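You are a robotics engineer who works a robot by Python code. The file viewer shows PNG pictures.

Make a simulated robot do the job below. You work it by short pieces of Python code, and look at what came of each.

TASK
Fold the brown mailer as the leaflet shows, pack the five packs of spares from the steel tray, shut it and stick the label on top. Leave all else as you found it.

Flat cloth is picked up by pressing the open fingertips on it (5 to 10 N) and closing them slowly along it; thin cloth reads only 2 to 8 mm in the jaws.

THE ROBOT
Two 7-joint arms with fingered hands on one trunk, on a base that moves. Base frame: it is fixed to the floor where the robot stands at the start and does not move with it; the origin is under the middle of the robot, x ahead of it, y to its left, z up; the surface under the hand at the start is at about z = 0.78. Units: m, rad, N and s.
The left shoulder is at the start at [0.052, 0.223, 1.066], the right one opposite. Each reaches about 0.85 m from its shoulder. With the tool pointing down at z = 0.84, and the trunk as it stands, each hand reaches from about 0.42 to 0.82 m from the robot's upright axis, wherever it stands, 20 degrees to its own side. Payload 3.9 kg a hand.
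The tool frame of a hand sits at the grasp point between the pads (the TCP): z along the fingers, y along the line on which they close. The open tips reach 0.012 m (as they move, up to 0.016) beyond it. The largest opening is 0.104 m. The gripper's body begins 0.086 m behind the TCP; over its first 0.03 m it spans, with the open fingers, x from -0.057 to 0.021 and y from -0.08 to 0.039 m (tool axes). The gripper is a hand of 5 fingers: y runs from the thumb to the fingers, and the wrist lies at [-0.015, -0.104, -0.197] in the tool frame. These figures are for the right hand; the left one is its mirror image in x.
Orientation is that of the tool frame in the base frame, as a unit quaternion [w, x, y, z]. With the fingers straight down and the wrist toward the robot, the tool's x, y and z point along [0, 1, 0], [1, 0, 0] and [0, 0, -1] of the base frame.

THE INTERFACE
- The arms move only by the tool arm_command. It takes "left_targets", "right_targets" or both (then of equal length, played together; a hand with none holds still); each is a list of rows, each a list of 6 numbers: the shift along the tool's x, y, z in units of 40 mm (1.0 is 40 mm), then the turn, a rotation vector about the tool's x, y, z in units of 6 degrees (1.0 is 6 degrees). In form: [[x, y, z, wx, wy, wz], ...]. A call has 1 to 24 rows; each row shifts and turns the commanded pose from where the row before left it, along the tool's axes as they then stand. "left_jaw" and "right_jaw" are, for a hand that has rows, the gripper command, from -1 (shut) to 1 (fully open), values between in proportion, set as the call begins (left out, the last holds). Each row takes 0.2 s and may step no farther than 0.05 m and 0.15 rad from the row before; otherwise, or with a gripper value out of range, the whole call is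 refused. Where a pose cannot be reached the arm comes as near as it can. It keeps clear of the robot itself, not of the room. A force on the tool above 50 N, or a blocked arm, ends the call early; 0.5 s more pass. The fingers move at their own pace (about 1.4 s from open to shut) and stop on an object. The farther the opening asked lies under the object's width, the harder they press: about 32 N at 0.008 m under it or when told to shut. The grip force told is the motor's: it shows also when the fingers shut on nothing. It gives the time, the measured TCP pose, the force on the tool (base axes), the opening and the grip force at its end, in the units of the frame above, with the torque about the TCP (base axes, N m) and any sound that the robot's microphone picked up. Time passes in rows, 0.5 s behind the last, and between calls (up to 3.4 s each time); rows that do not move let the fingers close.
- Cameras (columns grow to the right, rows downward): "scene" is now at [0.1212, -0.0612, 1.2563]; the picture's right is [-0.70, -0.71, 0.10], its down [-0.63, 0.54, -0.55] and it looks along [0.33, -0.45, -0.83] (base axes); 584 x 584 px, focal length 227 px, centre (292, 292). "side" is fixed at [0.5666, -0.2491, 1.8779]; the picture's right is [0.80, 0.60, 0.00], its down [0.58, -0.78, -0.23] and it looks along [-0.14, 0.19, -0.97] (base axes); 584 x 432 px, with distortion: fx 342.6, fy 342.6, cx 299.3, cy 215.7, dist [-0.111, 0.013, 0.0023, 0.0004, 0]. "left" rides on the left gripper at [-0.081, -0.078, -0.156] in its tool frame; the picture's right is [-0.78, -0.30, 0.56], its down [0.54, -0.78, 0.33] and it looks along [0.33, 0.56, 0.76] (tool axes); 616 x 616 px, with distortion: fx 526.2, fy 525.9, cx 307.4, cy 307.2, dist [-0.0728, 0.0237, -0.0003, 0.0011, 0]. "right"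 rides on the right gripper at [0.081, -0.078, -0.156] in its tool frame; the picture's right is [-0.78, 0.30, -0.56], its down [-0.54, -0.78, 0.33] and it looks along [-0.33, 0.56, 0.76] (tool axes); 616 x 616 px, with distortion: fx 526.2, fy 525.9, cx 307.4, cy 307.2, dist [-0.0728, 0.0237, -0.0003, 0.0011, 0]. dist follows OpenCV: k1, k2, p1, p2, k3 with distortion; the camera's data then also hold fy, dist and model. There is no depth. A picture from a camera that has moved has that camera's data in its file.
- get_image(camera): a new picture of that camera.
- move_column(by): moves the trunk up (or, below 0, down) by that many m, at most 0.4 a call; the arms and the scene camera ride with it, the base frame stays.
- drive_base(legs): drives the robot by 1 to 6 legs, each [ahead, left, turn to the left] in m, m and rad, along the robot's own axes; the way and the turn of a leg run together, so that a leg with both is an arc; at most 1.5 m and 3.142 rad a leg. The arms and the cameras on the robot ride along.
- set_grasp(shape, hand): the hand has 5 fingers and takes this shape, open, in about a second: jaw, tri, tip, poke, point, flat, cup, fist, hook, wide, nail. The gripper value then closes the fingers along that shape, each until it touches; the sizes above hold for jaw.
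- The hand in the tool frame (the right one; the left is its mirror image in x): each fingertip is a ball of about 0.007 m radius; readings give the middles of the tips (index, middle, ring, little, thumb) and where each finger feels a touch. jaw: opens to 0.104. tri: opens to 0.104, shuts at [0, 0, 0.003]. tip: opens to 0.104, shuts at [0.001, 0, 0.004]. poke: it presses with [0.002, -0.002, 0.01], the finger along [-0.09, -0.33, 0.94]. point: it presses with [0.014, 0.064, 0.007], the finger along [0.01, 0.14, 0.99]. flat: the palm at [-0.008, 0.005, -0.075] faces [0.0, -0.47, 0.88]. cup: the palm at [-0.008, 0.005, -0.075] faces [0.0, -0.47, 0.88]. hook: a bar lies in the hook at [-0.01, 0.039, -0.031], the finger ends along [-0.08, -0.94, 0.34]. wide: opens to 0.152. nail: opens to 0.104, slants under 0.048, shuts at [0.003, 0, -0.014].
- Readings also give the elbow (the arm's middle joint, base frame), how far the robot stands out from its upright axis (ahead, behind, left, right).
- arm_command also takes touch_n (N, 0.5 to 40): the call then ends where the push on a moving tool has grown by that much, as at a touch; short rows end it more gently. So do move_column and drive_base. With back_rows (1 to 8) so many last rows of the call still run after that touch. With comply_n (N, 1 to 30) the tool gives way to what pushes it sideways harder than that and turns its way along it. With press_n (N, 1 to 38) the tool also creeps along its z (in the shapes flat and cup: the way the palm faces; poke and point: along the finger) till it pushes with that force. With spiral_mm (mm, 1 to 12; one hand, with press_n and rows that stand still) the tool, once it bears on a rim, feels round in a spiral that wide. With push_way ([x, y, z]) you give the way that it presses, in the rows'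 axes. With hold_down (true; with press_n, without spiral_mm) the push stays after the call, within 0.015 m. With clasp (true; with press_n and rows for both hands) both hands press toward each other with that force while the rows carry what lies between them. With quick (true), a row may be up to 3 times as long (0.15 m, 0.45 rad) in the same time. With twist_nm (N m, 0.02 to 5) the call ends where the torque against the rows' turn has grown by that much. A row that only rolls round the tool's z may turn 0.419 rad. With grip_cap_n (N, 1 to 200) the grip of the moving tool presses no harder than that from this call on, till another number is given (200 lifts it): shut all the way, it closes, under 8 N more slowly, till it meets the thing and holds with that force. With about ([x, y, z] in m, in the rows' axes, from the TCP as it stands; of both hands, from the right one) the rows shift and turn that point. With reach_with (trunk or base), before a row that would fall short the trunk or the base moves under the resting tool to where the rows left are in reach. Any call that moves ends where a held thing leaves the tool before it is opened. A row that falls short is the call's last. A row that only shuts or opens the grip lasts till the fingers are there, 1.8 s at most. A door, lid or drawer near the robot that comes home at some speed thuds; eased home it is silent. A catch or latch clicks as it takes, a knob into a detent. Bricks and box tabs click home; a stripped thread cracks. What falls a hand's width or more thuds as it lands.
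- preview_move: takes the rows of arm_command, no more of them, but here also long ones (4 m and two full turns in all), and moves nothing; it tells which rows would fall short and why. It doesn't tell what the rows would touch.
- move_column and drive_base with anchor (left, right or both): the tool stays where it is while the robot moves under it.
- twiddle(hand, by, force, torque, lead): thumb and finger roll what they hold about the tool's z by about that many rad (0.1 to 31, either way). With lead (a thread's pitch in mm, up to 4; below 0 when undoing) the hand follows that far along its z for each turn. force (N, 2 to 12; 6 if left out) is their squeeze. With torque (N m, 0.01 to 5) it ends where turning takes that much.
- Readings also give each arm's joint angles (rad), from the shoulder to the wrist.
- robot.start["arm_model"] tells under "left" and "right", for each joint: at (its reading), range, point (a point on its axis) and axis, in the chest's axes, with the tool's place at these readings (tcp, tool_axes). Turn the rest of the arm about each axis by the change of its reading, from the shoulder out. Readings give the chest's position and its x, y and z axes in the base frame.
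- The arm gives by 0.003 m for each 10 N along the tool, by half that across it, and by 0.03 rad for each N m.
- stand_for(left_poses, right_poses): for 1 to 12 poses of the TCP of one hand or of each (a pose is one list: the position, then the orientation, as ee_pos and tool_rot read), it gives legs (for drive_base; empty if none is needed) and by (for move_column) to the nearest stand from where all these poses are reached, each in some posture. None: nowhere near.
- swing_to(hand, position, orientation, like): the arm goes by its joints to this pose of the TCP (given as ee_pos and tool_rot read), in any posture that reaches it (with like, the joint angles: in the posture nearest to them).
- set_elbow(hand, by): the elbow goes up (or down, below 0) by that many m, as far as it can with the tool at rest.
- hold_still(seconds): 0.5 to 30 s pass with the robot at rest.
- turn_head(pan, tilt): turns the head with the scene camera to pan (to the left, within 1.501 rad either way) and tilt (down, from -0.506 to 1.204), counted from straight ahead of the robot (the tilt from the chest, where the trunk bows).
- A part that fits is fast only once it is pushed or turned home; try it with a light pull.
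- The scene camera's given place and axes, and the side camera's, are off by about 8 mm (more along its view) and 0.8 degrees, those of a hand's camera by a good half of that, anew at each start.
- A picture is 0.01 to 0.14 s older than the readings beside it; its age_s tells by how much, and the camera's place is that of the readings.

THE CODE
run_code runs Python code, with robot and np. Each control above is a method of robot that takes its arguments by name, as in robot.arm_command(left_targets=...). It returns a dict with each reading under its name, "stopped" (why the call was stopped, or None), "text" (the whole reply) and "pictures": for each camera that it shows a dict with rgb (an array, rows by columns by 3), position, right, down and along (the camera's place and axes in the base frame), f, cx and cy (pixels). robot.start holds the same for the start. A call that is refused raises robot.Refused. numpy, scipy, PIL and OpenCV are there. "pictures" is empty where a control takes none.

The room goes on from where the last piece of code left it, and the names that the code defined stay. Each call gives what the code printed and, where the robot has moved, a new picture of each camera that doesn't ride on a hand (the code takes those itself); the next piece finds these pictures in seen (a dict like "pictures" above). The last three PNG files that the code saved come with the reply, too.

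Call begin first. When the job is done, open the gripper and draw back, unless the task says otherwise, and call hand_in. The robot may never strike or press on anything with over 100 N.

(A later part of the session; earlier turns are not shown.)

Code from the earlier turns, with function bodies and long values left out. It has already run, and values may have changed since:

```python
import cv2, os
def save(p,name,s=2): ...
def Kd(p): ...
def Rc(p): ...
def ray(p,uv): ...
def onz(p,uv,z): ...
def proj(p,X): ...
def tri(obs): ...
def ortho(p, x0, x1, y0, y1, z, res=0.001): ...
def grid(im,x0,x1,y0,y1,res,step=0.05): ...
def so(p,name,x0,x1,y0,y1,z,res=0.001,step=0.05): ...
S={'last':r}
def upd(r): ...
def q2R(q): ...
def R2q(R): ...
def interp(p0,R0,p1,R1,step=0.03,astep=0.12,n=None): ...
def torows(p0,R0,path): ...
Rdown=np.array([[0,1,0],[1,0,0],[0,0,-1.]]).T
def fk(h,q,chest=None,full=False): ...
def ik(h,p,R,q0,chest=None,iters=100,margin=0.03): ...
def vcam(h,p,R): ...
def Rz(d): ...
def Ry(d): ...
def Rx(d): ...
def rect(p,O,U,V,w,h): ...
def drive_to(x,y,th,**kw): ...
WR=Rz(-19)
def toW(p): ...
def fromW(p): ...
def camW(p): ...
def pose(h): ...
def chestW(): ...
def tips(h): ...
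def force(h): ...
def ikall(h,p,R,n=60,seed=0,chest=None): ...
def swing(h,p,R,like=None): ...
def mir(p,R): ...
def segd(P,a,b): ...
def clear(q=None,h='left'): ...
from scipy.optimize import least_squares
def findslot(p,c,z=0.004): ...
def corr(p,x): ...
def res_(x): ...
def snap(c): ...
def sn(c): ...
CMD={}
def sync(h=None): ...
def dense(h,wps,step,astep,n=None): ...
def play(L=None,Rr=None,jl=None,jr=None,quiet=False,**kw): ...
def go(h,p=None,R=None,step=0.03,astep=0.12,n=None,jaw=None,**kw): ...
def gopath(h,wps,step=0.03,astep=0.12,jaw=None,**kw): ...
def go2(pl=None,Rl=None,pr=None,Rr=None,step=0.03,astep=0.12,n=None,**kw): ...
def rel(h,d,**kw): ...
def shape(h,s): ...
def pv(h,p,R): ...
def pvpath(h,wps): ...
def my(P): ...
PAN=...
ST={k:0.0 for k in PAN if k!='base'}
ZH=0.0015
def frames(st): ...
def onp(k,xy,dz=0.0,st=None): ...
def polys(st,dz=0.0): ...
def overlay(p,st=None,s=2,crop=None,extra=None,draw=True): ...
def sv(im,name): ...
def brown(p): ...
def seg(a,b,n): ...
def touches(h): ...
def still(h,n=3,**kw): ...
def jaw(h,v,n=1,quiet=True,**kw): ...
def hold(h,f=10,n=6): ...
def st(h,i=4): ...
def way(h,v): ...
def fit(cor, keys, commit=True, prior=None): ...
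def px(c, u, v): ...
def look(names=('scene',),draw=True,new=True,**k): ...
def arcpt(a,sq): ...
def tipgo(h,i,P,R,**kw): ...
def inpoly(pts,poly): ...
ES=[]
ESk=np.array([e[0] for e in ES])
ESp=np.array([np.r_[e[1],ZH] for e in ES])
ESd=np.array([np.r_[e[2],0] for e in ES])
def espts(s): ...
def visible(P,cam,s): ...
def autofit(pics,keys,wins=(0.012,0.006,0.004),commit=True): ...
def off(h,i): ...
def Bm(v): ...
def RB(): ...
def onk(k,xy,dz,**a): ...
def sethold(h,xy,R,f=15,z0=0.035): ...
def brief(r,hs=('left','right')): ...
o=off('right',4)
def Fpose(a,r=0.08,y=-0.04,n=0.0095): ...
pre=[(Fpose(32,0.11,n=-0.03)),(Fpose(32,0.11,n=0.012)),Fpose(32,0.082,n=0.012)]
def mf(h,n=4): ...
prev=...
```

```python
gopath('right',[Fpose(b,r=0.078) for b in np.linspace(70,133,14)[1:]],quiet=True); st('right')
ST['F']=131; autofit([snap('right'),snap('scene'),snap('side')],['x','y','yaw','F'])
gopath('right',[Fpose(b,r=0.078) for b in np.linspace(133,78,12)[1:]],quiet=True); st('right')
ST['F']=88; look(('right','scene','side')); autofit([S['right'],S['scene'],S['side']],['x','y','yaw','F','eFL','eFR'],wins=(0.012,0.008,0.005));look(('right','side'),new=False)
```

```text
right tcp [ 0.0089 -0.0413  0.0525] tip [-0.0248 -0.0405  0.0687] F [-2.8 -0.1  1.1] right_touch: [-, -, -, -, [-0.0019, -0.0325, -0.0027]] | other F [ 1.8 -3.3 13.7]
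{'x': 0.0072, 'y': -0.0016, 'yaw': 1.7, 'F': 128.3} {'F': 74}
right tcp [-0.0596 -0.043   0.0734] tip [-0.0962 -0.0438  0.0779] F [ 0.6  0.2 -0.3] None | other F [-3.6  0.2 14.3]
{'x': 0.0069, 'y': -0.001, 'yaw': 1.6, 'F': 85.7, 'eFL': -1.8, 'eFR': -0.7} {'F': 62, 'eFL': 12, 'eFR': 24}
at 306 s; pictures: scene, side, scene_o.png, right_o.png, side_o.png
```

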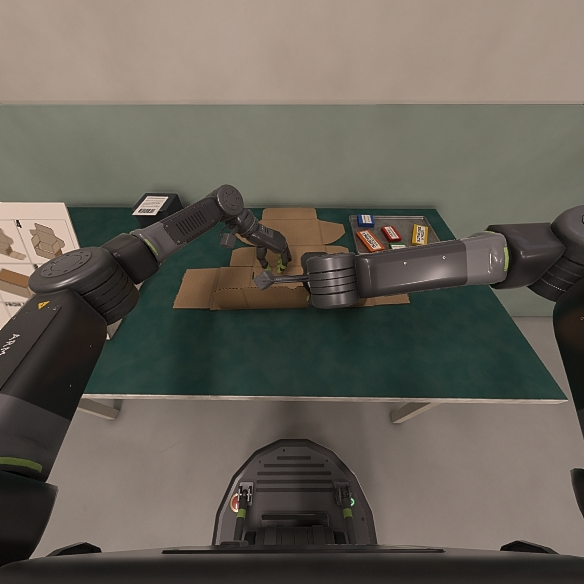

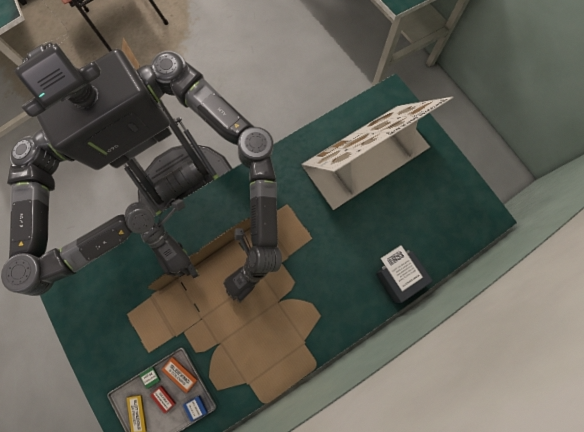

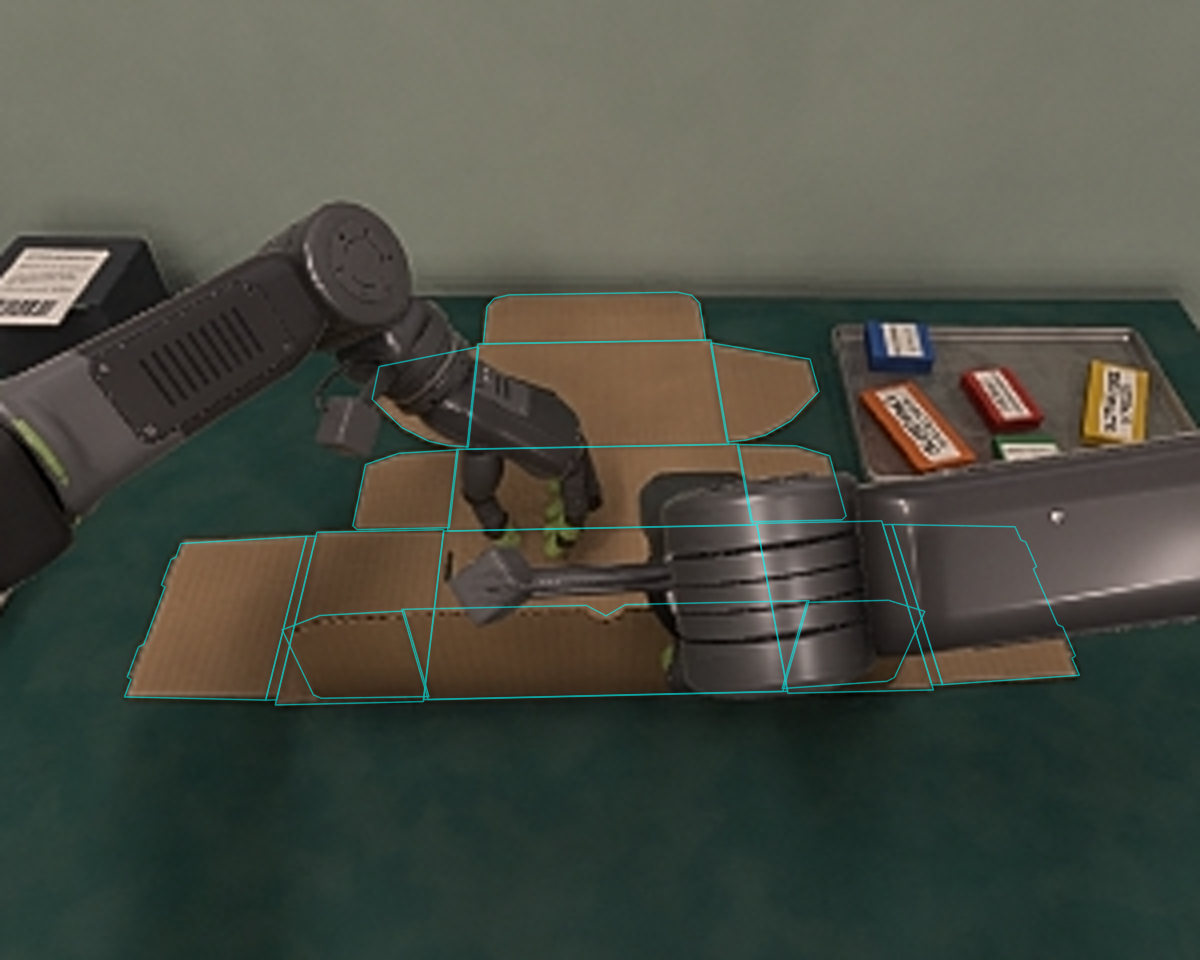

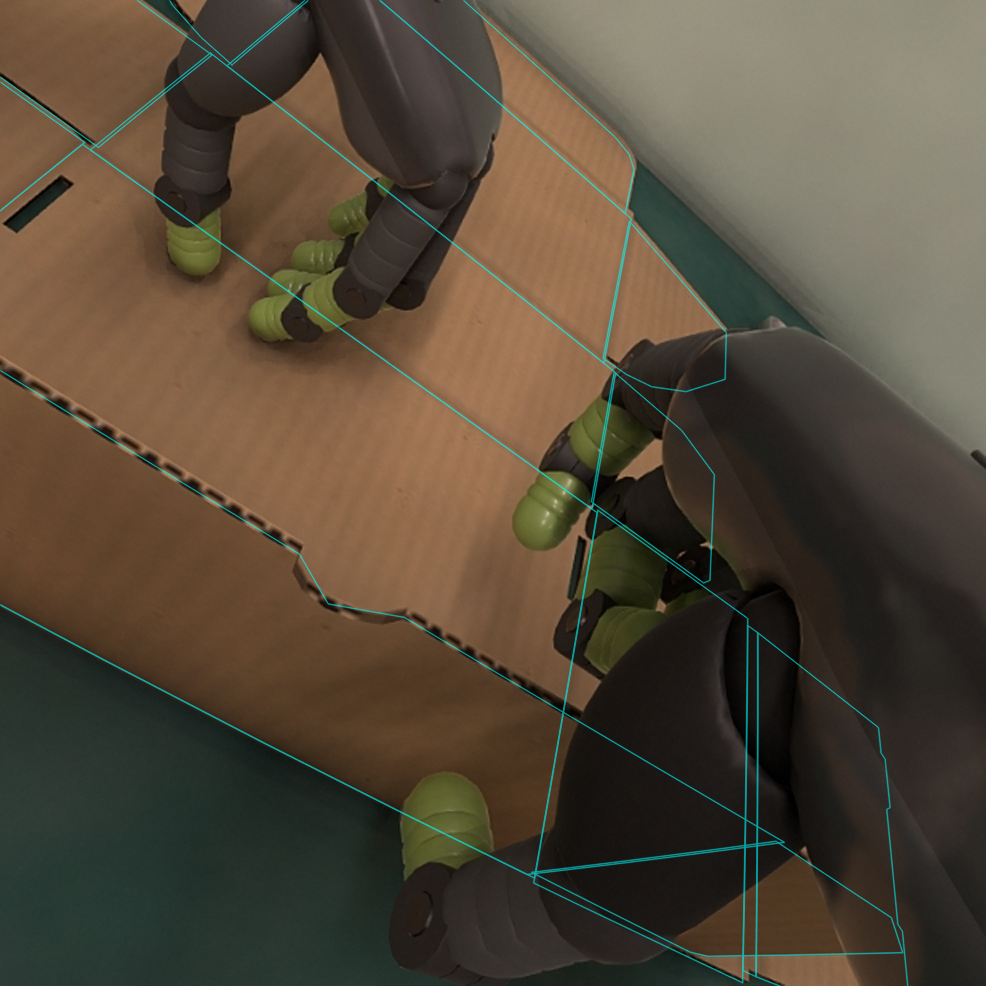

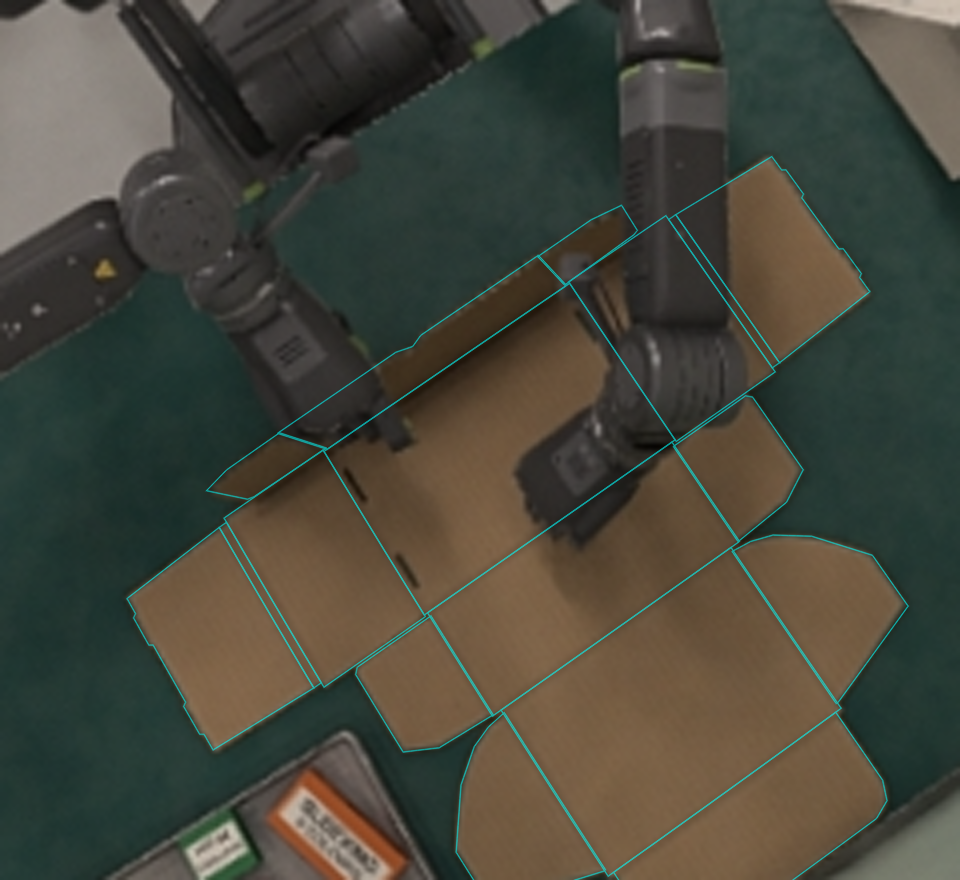

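```python
gopath('right',[Fpose(b,r=0.078) for b in np.linspace(80,138.5,12)[1:]],quiet=True); st('right')
ST['F']=134; autofit([snap('right'),snap('scene'),snap('side')],['x','y','yaw','F'])
gopath('right',[Fpose(b,r=0.078) for b in np.linspace(138,80,12)[1:]],quiet=True); st('right')
ST['F']=90; autofit([snap('right'),snap('scene'),snap('side')],['x','y','yaw','F'])
rel('right',(0,0,0.06),quiet=True); rel('left',(0,0,0.10),quiet=True)
go2((-0.03,0.2,0.2),Rz(-50)@Rdown,(-0.12,-0.16,0.18),Rz(20)@Rdown); print(clear())
upd(robot.hold_still(seconds=5))
look(('right','scene','side')); autofit([S['right'],S['scene'],S['side'],snap('left')],['x','y','yaw','F','eFL','eFR']);look(('right','scene'),new=False)
```

```text
right tcp [ 0.0141 -0.0406  0.0479] tip [-0.0189 -0.0412  0.0643] F [-3.  -0.8  2.2] right_touch: [-, -, -, -, [-0.0031, -0.0326, -0.0014]] | other F [-2.4  0.8 16.1]
{'x': 0.0075, 'y': -0.0015, 'yaw': 1.7, 'F': 134.1} {'F': 73}
right tcp [-0.0574 -0.0431  0.075 ] tip [-0.0939 -0.0437  0.0801] F [-0.6  0.5 -0.7] None | other F [-3.8  1.4 15.4]
{'x': 0.0072, 'y': -0.0012, 'yaw': 1.6, 'F': 92.9} {'F': 59}
t=316.2 | left p=[-0.0304  0.2008  0.1907] F=[-0.5 -0.1 -0.7] op=0.0152 g=0.1 el=[-0.32  0.48  0.32] | right p=[-0.1254 -0.1626  0.1805] F=[-0.6  0.5 -0.9] op=0.0542 g=0.1 el=[-0.32 -0.5   0.35]
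0.142
{'x': 0.0076, 'y': -0.0012, 'yaw': 1.7, 'F': 93.4, 'eFL': 1.2, 'eFR': -0.0} {'F': 128, 'eFL': 30, 'eFR': 40}
at 321 s; pictures: scene, side, side_o.png, right_o.png, scene_o.png
```

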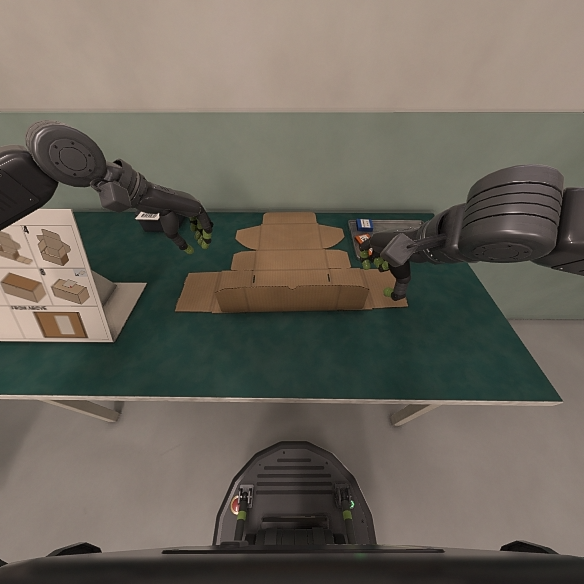

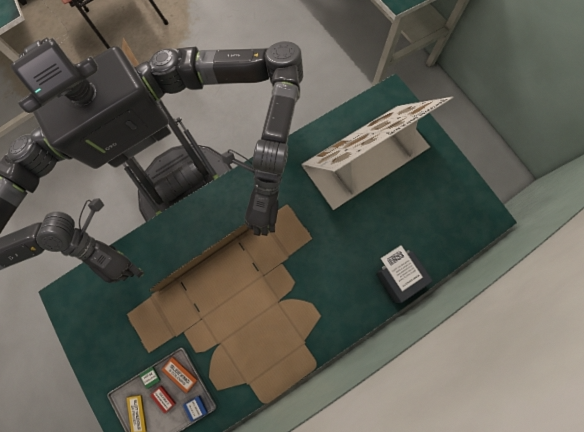

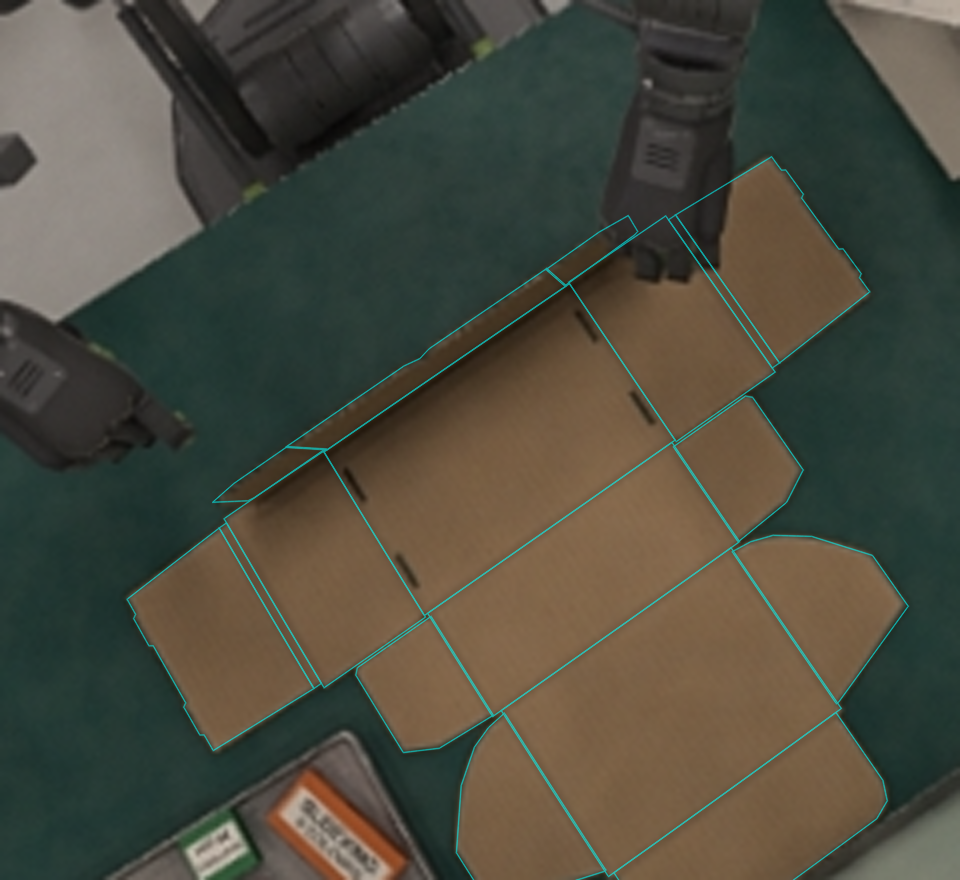

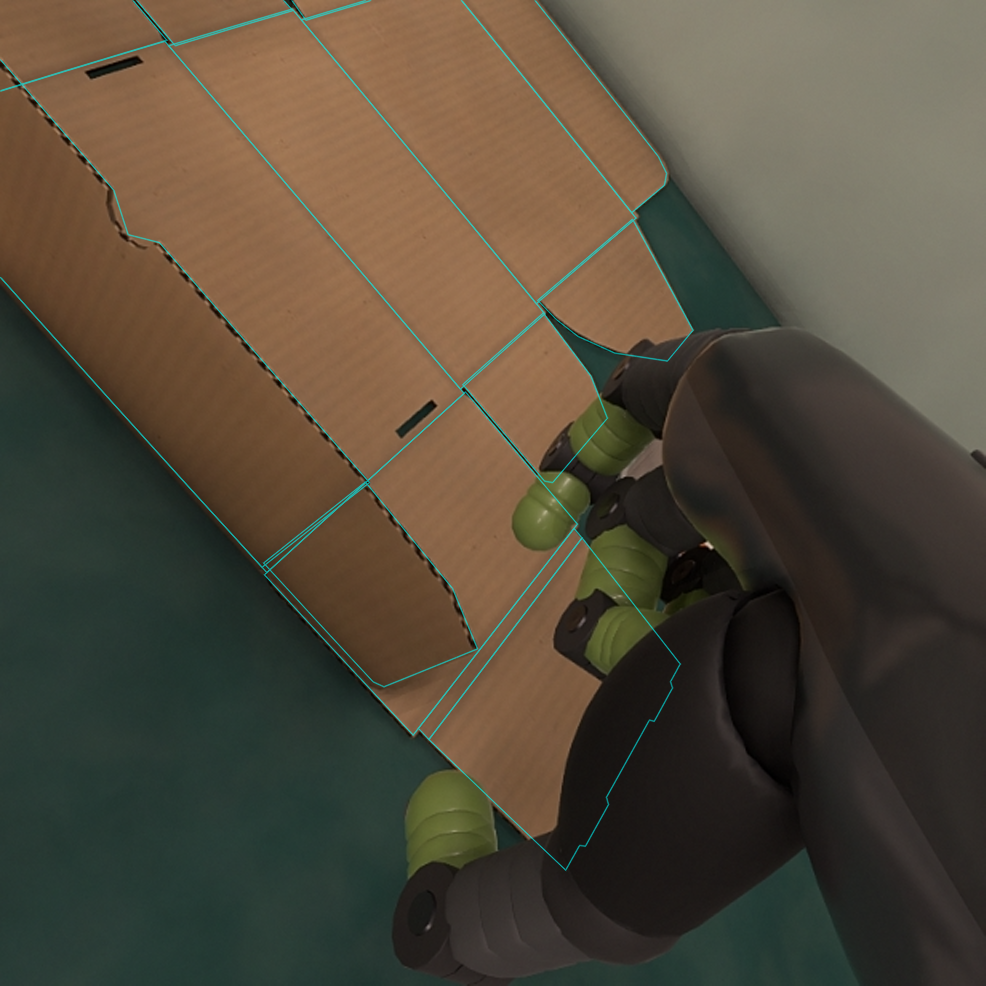

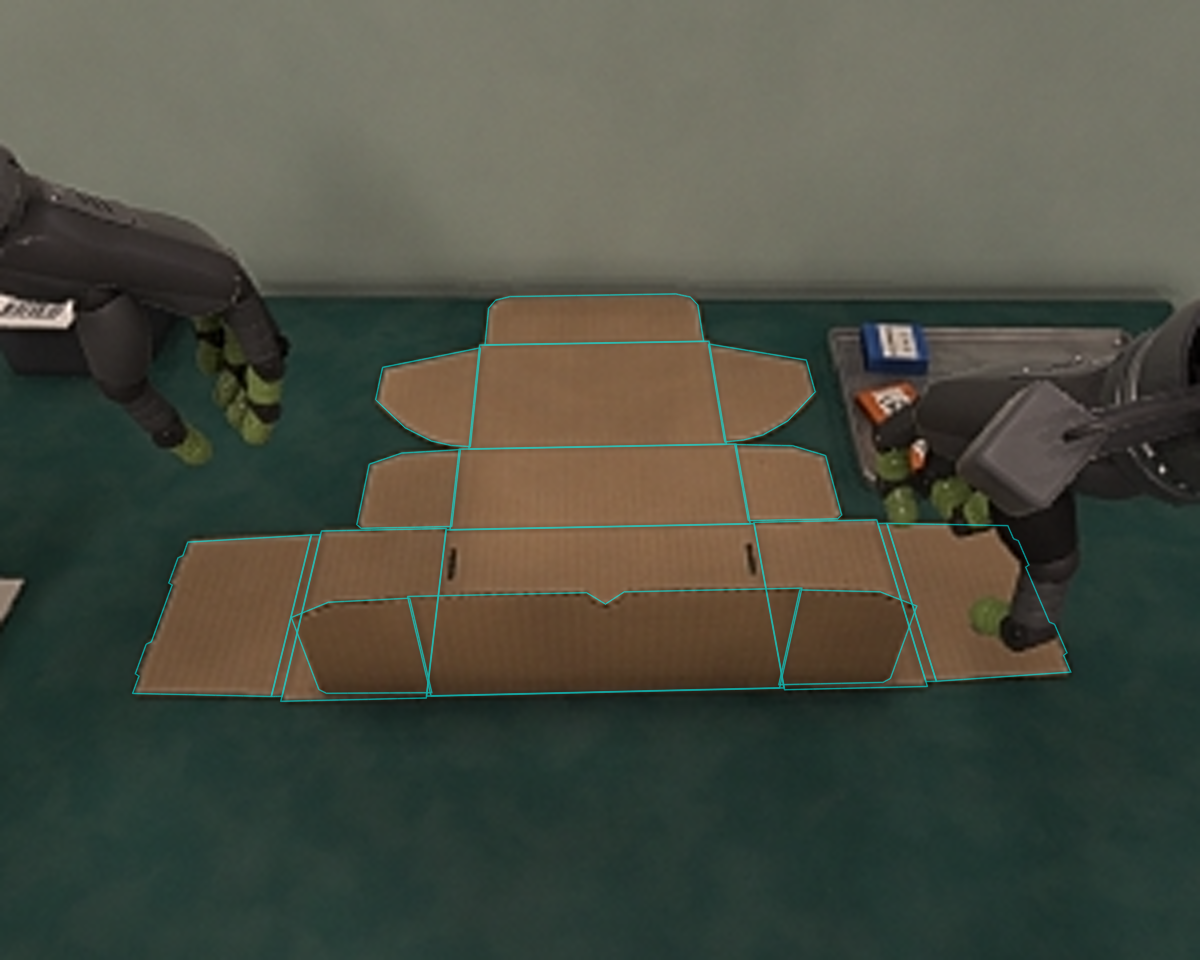

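```python
shape('right','tri'); jaw('right',-0.2,3); print(S['last']['right_fingertips'])
P=onp('F',(-0.0765-0.072,-0.025)); R=RB()@Ry(-3)@Rdown
go('right',P+[0,0,0.06],R,quiet=True); go('right',P,R,step=0.015)
jaw('right',-1,6,grip_cap_n=8,quiet=False); print(touches('right'))
look(('right',))
```

```text
[[0.0075, 0.0283, 0.0035], [-0.01, 0.0278, 0.0039], [-0.0242, -0.0075, -0.0548], [-0.0354, -0.0076, -0.062], [-0.0003, -0.0277, 0.0028]]
t=327.3 | right p=[-0.0656 -0.0292  0.0729] F=[-1.1 -0.5 -0.4] op=0.0401 g=0.0 el=[-0.2  -0.35  0.31]
t=330.0 | right p=[-0.0654 -0.0289  0.0731] F=[0.3 0.5 0.1] op=0.0001 g=7.7 el=[-0.2  -0.35  0.31]
right_touch: [[0.0087, 0.0007, 0.0039], [-0.0086, 0.0007, 0.0031], -, -, [-0.0003, -0.0026, 0.0032]]
at 330 s; pictures: scene, side, right_o.png
```

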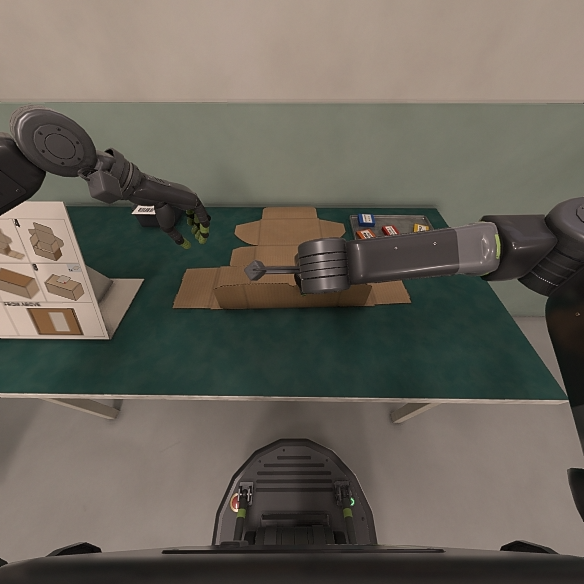

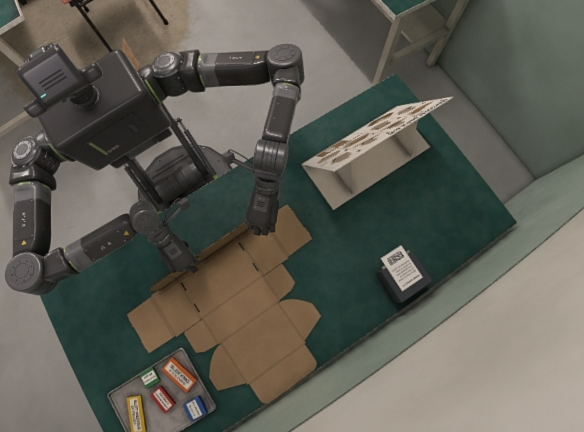

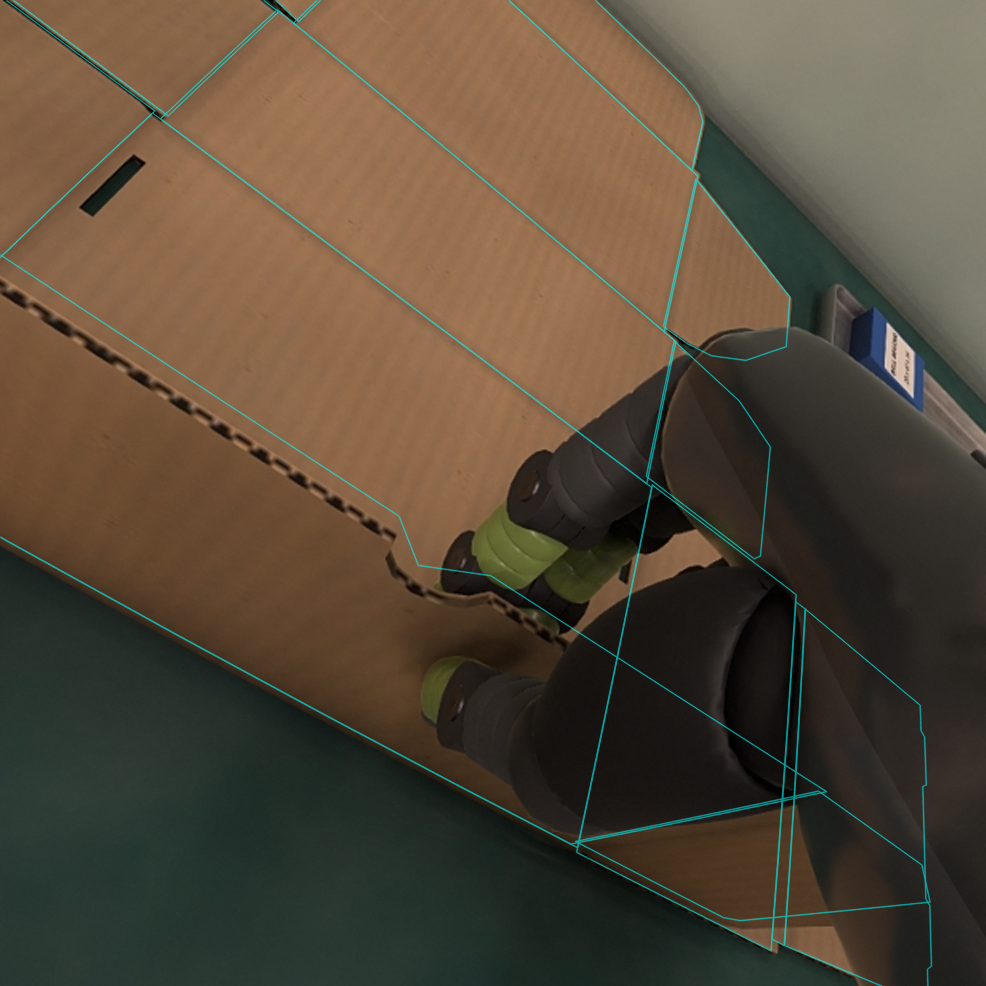

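```python
p0,R0=CMD['right']
rel('right',(-0.04,0,0.0),step=0.006)
go('right',p0+[-0.122,0.003,0],Rz(-1.7)@R0,step=0.006)
jaw('right',-0.2,4); rel('right',(0,0,0.08),quiet=True)
go('right',(-0.14,-0.2,0.2),Rz(30)@Rdown,quiet=True)
ST['x']-=0.12; ST['yaw']=0
look(('right','scene','side')); autofit([S['right'],S['scene'],S['side'],snap('left')],['x','y','yaw','F','eFL','eFR'],wins=(0.02,0.012,0.006,0.004));look(('side','scene'),new=False)
```

```text
t=331.9 | right p=[-0.1052 -0.0286  0.0748] F=[-0.7  0.5 -0.5] op=0.0001 g=8.0 el=[-0.2  -0.35  0.31]
t=335.1 | right p=[-0.1865 -0.0269  0.0727] F=[-0.3  0.8  0. ] op=0.0001 g=8.2 el=[-0.19 -0.32  0.3 ]
{'x': -0.1021, 'y': -0.0027, 'yaw': -0.5, 'F': 83.6, 'eFL': 0.4, 'eFR': 0.5} {'F': 68, 'eFL': 23, 'eFR': 38}
at 341 s; pictures: scene, side, right_o.png, side_o.png, scene_o.png
```

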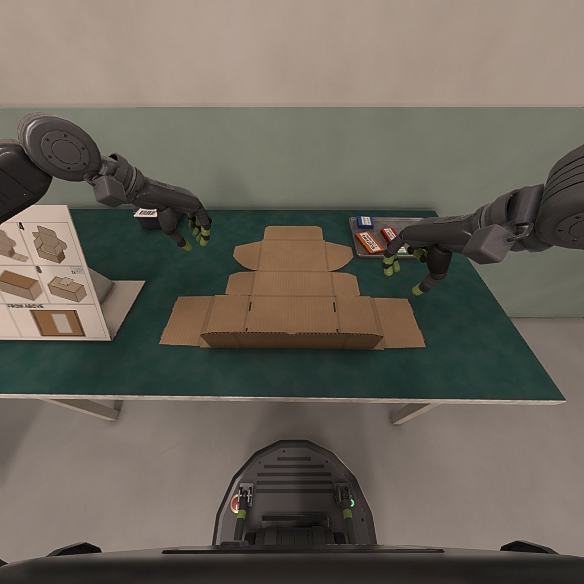

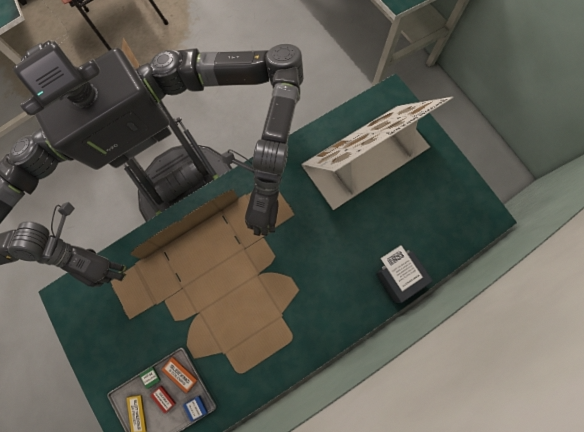

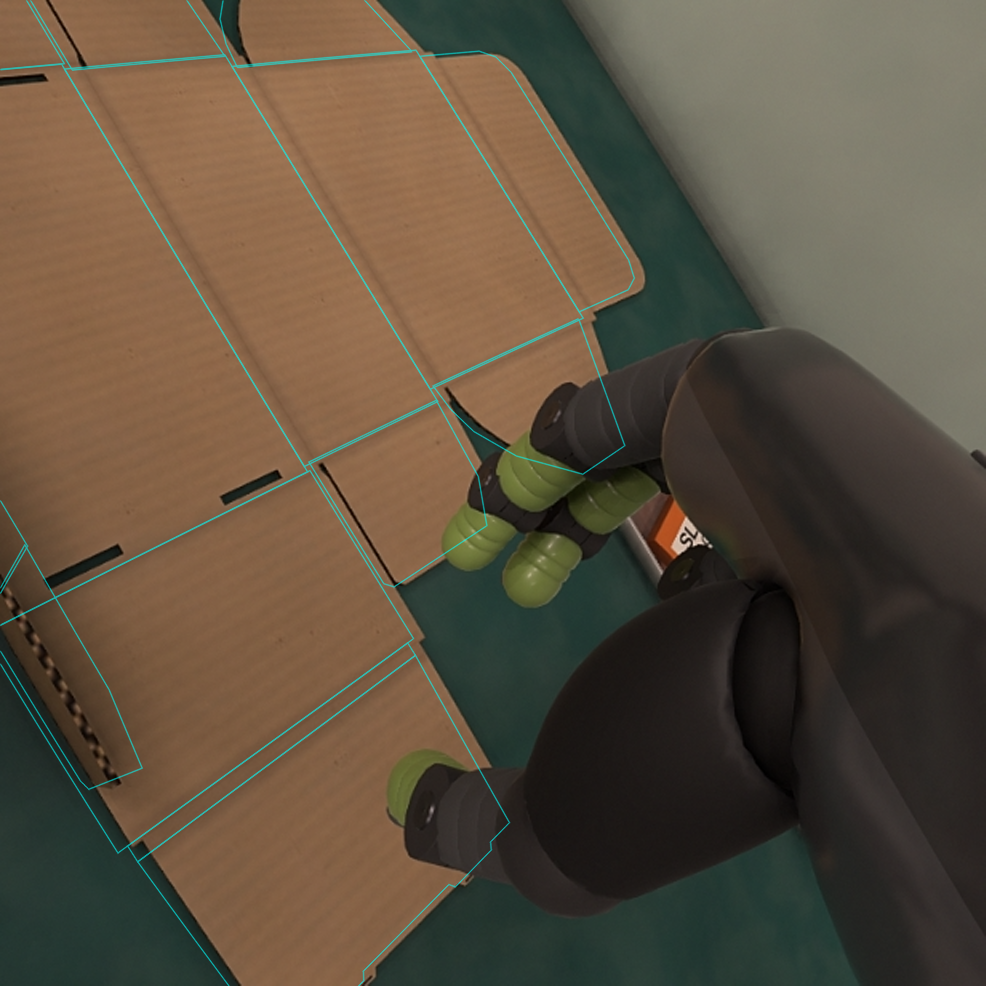

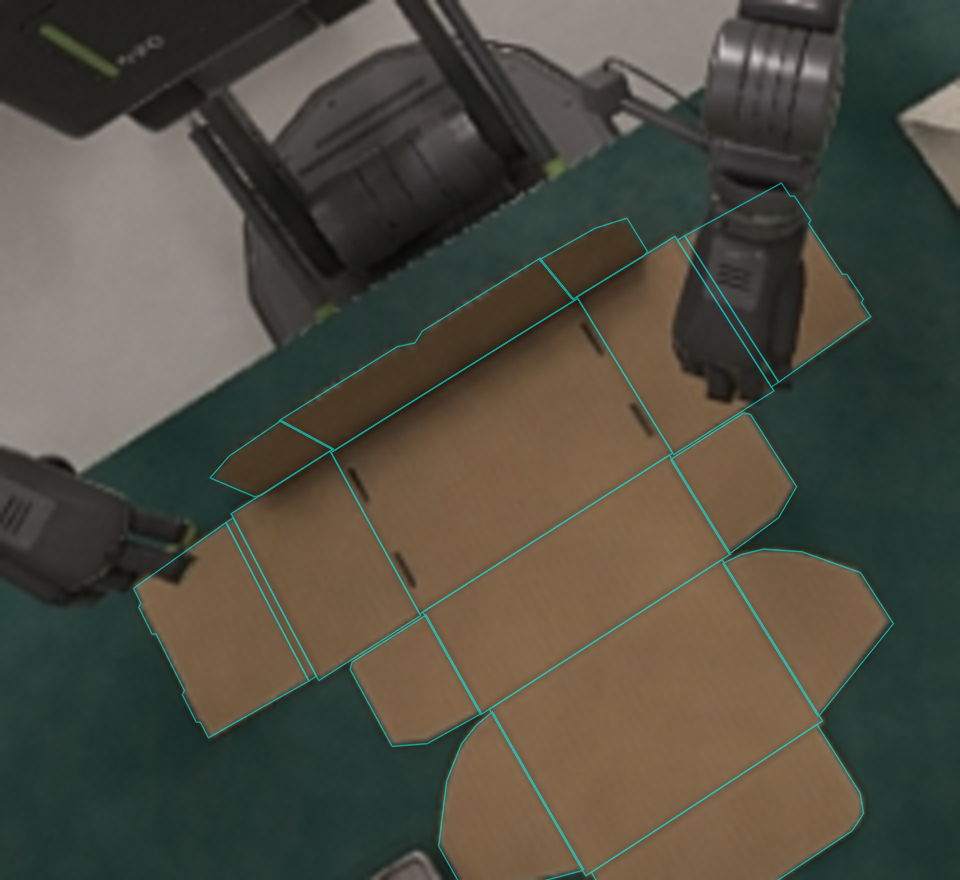

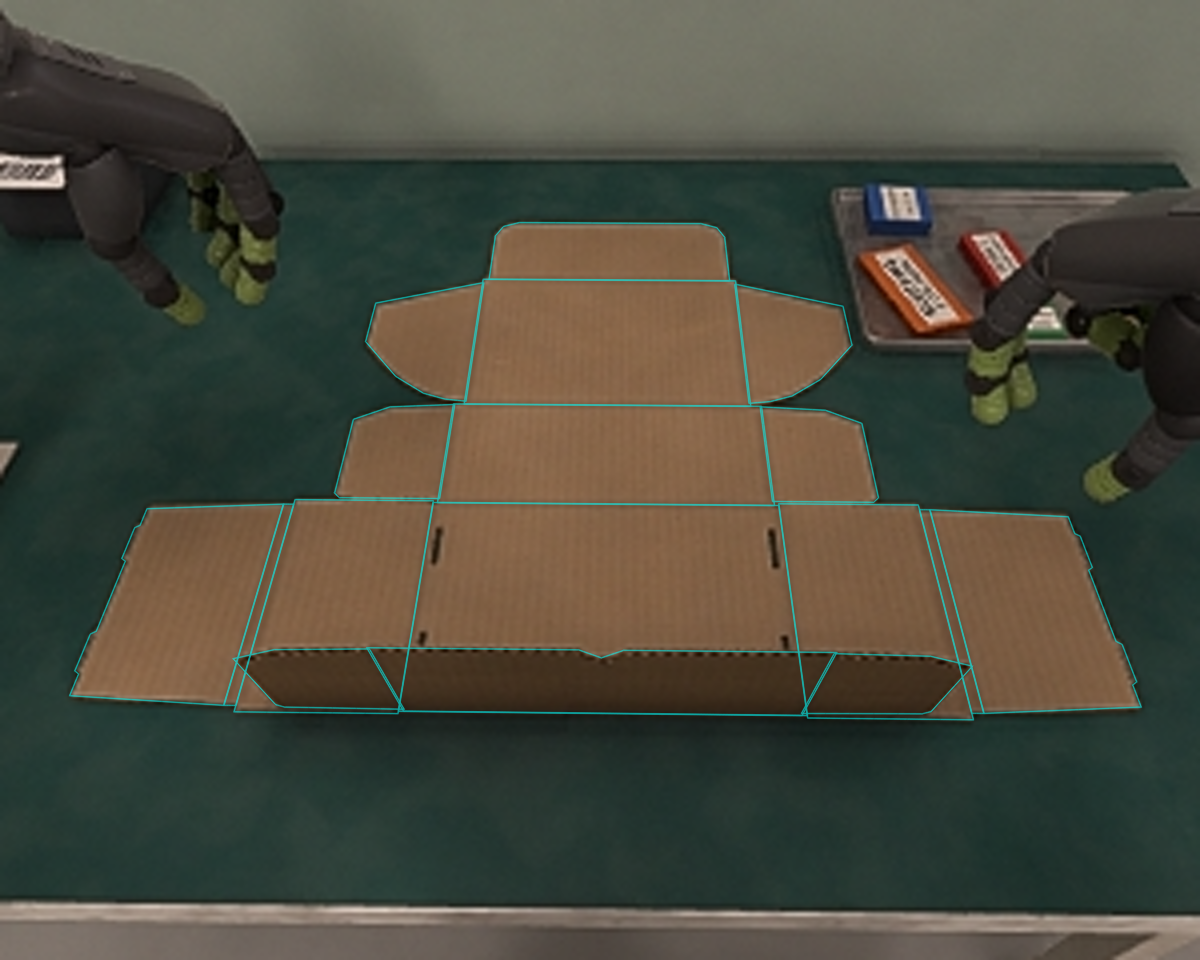

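```python
def drive(dx,dy=0,**kw):
    r=upd(robot.drive_base(legs=[[float(dx),float(dy),0.0]],**kw)); sync(); print(toW([*r['robot x, y, heading'][:2],0.78]),np.degrees(r['robot x, y, heading'][2])+19,r['stopped']); return r
go2((0.0,0.16,0.22),Rz(-20)@Rdown,(-0.05,-0.16,0.22),Rz(40)@Rdown); print(clear())
drive(0.11); print(clear())
shape('left','nail'); shape('right','jaw'); jaw('right',-0.7,3)
for v in (0.3,0.2,0.1,0.0):
    jaw('left',v,4); print(v,S['last']['left_opening'],S['last']['left_fingertips'][0],S['last']['left_fingertips'][4])
pv('left',(0.28,0.02,0.005),Ry(5)@Rdown); pv('right',(0.18,-0.06,0.015),Rz(75)@Rdown)
```

```text
t=343.2 | left p=[0.0038 0.1615 0.21  ] F=[-0.5 -0.4  0.7] op=0.0152 g=0.0 el=[-0.28  0.44  0.35] | right p=[-0.0477 -0.1606  0.2192] F=[0.  0.2 0.1] op=0.0400 g=0.0 el=[-0.29 -0.47  0.34]
0.196
[-0.4443 -0.0065  0.    ] -0.07949457785641556 None
0.118
0.3 0.0695 [0.0002, 0.0385, 0.0011] [0.0001, -0.0378, 0.0007]
0.2 0.0622 [0.0, 0.038, -0.003] [-0.0004, -0.0389, -0.0041]
0.1 0.0578 [-0.0007, 0.0337, -0.0065] [0.0001, -0.0348, -0.0076]
0.0 0.0523 [-0.0003, 0.0317, -0.0112] [0.0011, -0.0321, -0.0123]
every row is in reach
every row is in reach
at 355 s; pictures: scene, side
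```

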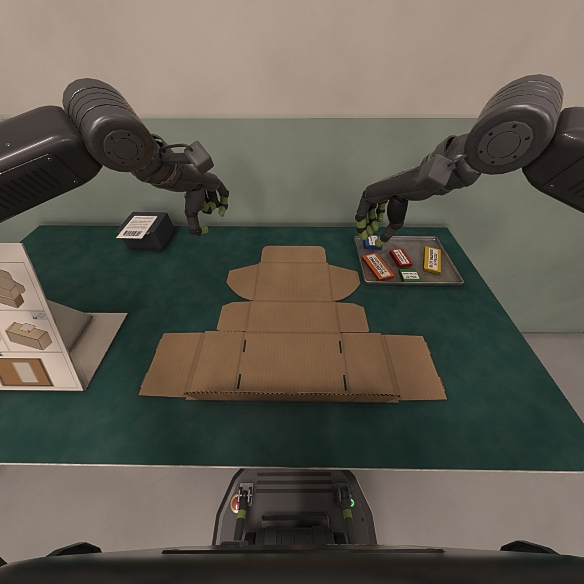

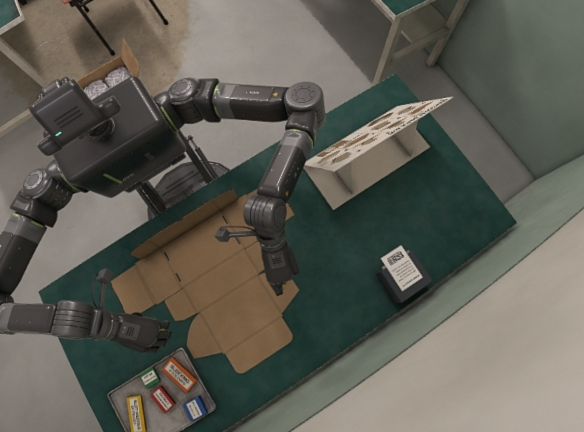

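```python
import re,ast
def tpts(h):
    l=touches(h)
    if l is None: return [None]*5
    return [None if a is None else np.array(a) for a in ast.literal_eval(re.sub(r'-(?=[,\]])','None',l.split(':',1)[1].strip()))]
Rk=Ry(5)@Rdown
go('left',(0.15,0.08,0.14),Rk,quiet=True); print(clear())
for v in (0.15,0.07):
    jaw('left',v,4)
    tipgo('left',0,(0.325,0.02,0.025),Rk,quiet=True); print(clear())
    tipgo('left',0,(0.325,0.02,0.003),Rk,step=0.002,touch_n=2.5,quiet=True)
    for k in range(3):
        still('left',3,press_n=4,quiet=True)
        t=tpts('left'); print(v,S['last']['left_opening'],off('left',0),t, None if t[0] is None else Rk@(t[0]-off('left',0)),tips('left')[[0,4],2])
    rel('left',(0,0,0.015),quiet=True)
look(('left',))
```

```text
0.105
0.216
t=363.4 STOP:stopped in row 12 (left hand): the force on the tool changed by as much as was asked; the  | left p=[0.2895 0.0188 0.0064] F=[0.1 0.7 1.2] op=0.0597 g=0.1 el=[-0.07  0.16  0.25]
0.15 0.0596 [-0.0002  0.0375 -0.0052] [array([-0.0031,  0.0366,  0.0034]), None, None, None, None] [-0.0016 -0.0029 -0.0085] [0.0087 0.0152]
0.15 0.0594 [-0.0002  0.0375 -0.0052] [array([-0.0033,  0.037 ,  0.0031]), None, None, None, None] [-0.0012 -0.0031 -0.0082] [0.0083 0.0151]
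0.15 0.0597 [-0.0002  0.0375 -0.0052] [array([-0.0034,  0.037 ,  0.0027]), None, None, None, None] [-0.0012 -0.0032 -0.0078] [0.0088 0.0152]
0.219
t=370.5 STOP:stopped in row 10 (left hand): the force on the tool changed by as much as was asked; the  | left p=[0.2889 0.0229 0.0025] F=[ 0.3  0.3 -0.2] op=0.0554 g=0.1 el=[-0.07  0.16  0.25]
0.07 0.0556 [ 0.0001  0.0341 -0.0072] [array([-0.0028,  0.033 ,  0.0006]), None, None, None, None] [-0.0018 -0.0029 -0.0077] [0.0065 0.0147]
0.07 0.0552 [-0.0002  0.0346 -0.0091] [array([-0.0037,  0.0329, -0.0001]), None, None, None, None] [-0.0025 -0.0035 -0.0088] [0.0096 0.0161]
0.07 0.0553 [-0.0006  0.0348 -0.0084] [array([-0.0039,  0.0327,  0.0004]), None, None, None, None] [-0.0029 -0.0033 -0.0086] [0.009  0.0164]
at 374 s; pictures: scene, side, left_o.png
```

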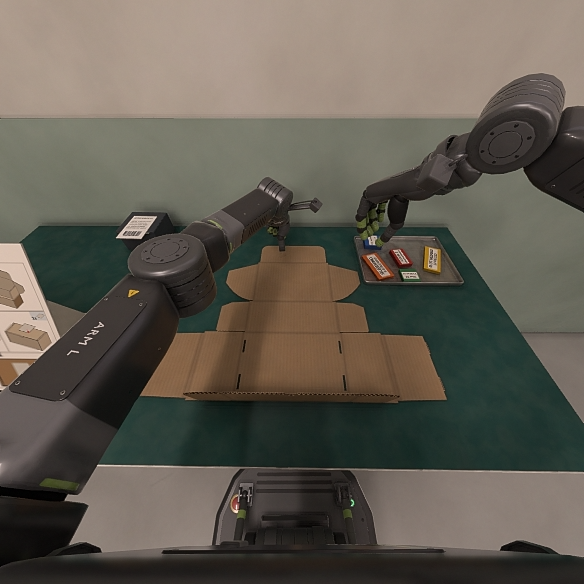

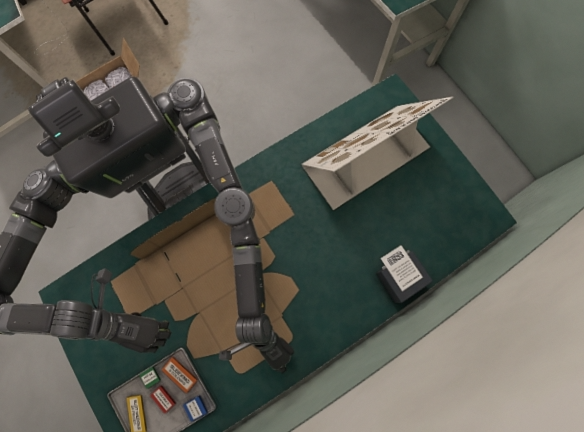

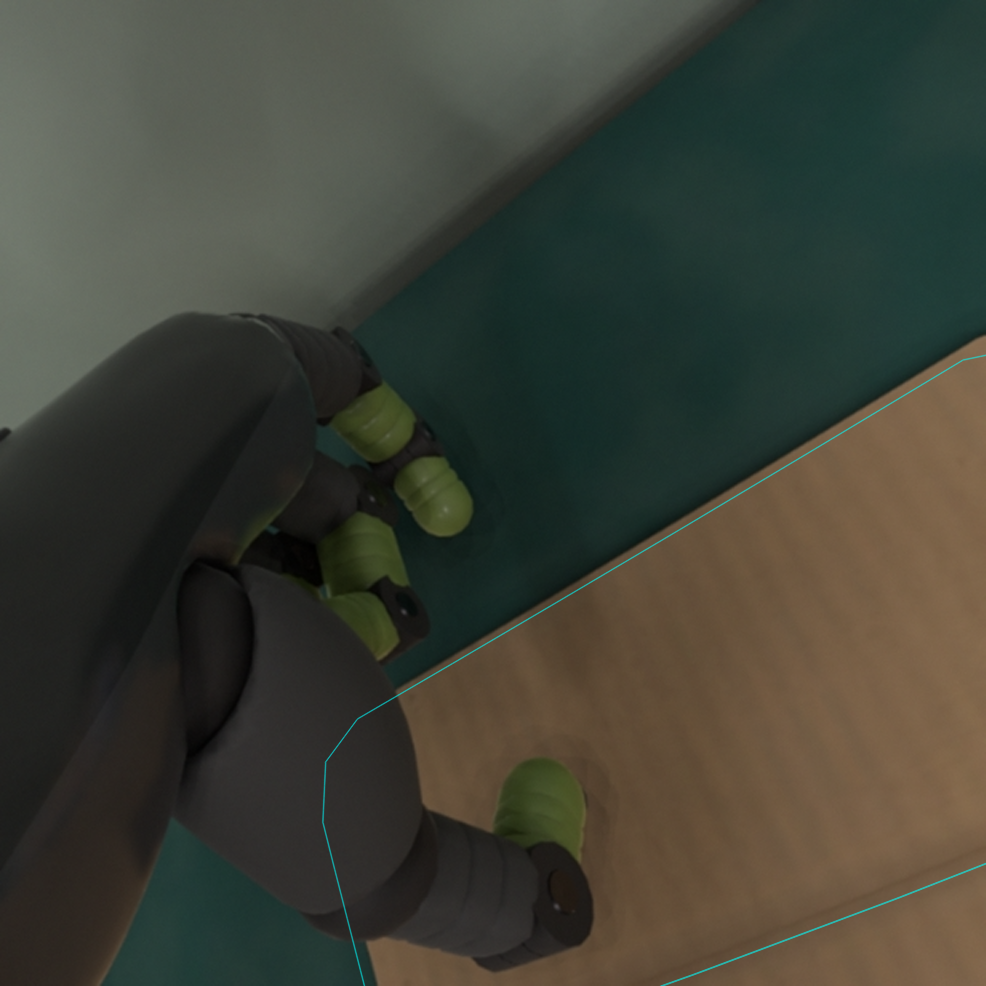

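```python
def hook(h,i,R,edge,d,r0,angles,fmax=7,sq=0.002,press=5,back=0.012):
    d=np.array(d,float); P=np.array(edge,float)-d*back
    tipgo(h,i,(P[0],P[1],0.022),R,quiet=True)
    tipgo(h,i,(P[0],P[1],0.002),R,step=0.002,touch_n=2.5,quiet=True)
    still(h,4,press_n=press,quiet=True); st(h,i)
    ok=False
    for k in range(14):
        rel(h,d*0.002,quiet=True); F=force(h); print('  along %.1f  Fz %.1f  tip-edge %.4f z %.4f'%(-F@d,F[2],(tips(h)[i]-edge)@d,tips(h)[i][2]))
        if -F@d>fmax: ok=True;break
        if (tips(h)[i]-edge)@d>0.005: break
    if not ok: print('no hook'); return None
    c0=CMD[h][0].copy(); c0[2]+=0.0015
    def arc(a,s):
        a=np.radians(a); return c0+d*(r0-(r0-s)*np.cos(a))+np.array([0,0,(r0-s)*np.sin(a)])
    S['arc']=arc; prev=0
    for a in angles:
        gopath(h,[(arc(b,min(sq,b*sq/10)),None) for b in np.linspace(prev,a,4)[1:]],quiet=True); prev=a; print(a,end=' '); st(h,i)
        if tpts(h)[i] is None: print('lost'); break
    return prev
ST['x']+=0.002
jaw('left',0.04,4)
P=Bm((0.275,-0.06,0)); go('right',(P[0],P[1],0.12),Rz(75)@Rdown,quiet=True)
sethold('right',(0.275,-0.06),Rz(75)@Rdown,f=22)
a=hook('left',0,Rk,Bm((0.398,0.012,0)),(-1,0,0),0.081,(4,10,18,26,34,42,48))
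look(('left','side'))
```

```text
t=380.0 STOP:stopped in row 9 (right hand): the force on the tool changed by as much as was asked; the  | right p=[ 0.1732 -0.0669  0.0148] F=[-0.2  0.2  0.8] op=0.0147 g=0.0 el=[-0.09 -0.34  0.23]
t=381.6 | right p=[ 0.1754 -0.0691  0.0132] F=[-2.6 -5.2 21.9] op=0.0171 g=7.5 el=[-0.09 -0.34  0.23]
t=385.3 STOP:stopped in row 8 (right hand): the held thing left the tool; the commanded pose is now the | left p=[0.2744 0.0075 0.001 ] F=[0.9 0.1 0.4] op=0.0541 g=0.0 el=[-0.07  0.17  0.25]
left tcp [0.2749 0.0076 0.0005] tip [0.3087 0.0071 0.0072] F [0.7 0.9 6.8] left_touch: [[-0.0046, 0.0309, -0.0007], -, -, -, -] | other F [-1.5 -3.5 23. ]
  along 1.0  Fz 7.1  tip-edge -0.0097 z 0.0065
  along 1.6  Fz 7.5  tip-edge -0.0095 z 0.0091
  along 2.8  Fz 6.2  tip-edge -0.0050 z 0.0087
  along 4.5  Fz 4.8  tip-edge -0.0040 z 0.0083
  along 5.8  Fz 6.4  tip-edge -0.0043 z 0.0075
  along 8.6  Fz 7.2  tip-edge -0.0045 z 0.0072
4 left tcp [0.2642 0.0073 0.0044] tip [0.3021 0.007  0.0086] F [ 9.2 -0.6 -0.7] left_touch: [[0.0036, 0.0348, -0.0028], -, -, -, -] | other F [-3.8 -3.  22.9]
10 left tcp [0.2625 0.0094 0.0137] tip [0.2992 0.0089 0.02  ] F [11.4 -0.1 -0.3] left_touch: [[0.0052, 0.0332, -0.0038], -, -, -, -] | other F [-4.1 -3.3 22.9]
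18 left tcp [0.2601 0.0102 0.0254] tip [0.2962 0.0096 0.0325] F [14.1  2.5  2.2] left_touch: [[0.0054, 0.032, -0.0033], -, -, -, -] | other F [-4.1 -2.9 22.6]
26 left tcp [0.2563 0.0097 0.036 ] tip [0.2896 0.0099 0.0432] F [13.6  1.6  2.9] left_touch: [[0.0037, 0.0296, -0.0036], -, -, -, -] | other F [-3.5 -1.2 21.7]
34 left tcp [0.2509 0.0099 0.0465] tip [0.2839 0.0102 0.0527] F [13.4  0.4  4.1] left_touch: [[0.002, 0.0313, -0.0009], -, -, -, -] | other F [-4.5 -2.  22.3]
42 left tcp [0.2428 0.0107 0.0547] tip [0.2748 0.0113 0.0624] F [10.5  2.1  6.3] left_touch: [[-0.002, 0.0306, -0.0026], -, -, -, -] | other F [-4.7 -2.4 21.5]
48 left tcp [0.237  0.0105 0.0616] tip [0.2709 0.011  0.0689] F [9.6 3.  5.6] left_touch: [[-0.0029, 0.0315, -0.0025], -, -, -, -] | other F [-3.3 -2.1 22.6]
at 399 s; pictures: scene, side, left_o.png, side_o.png
```

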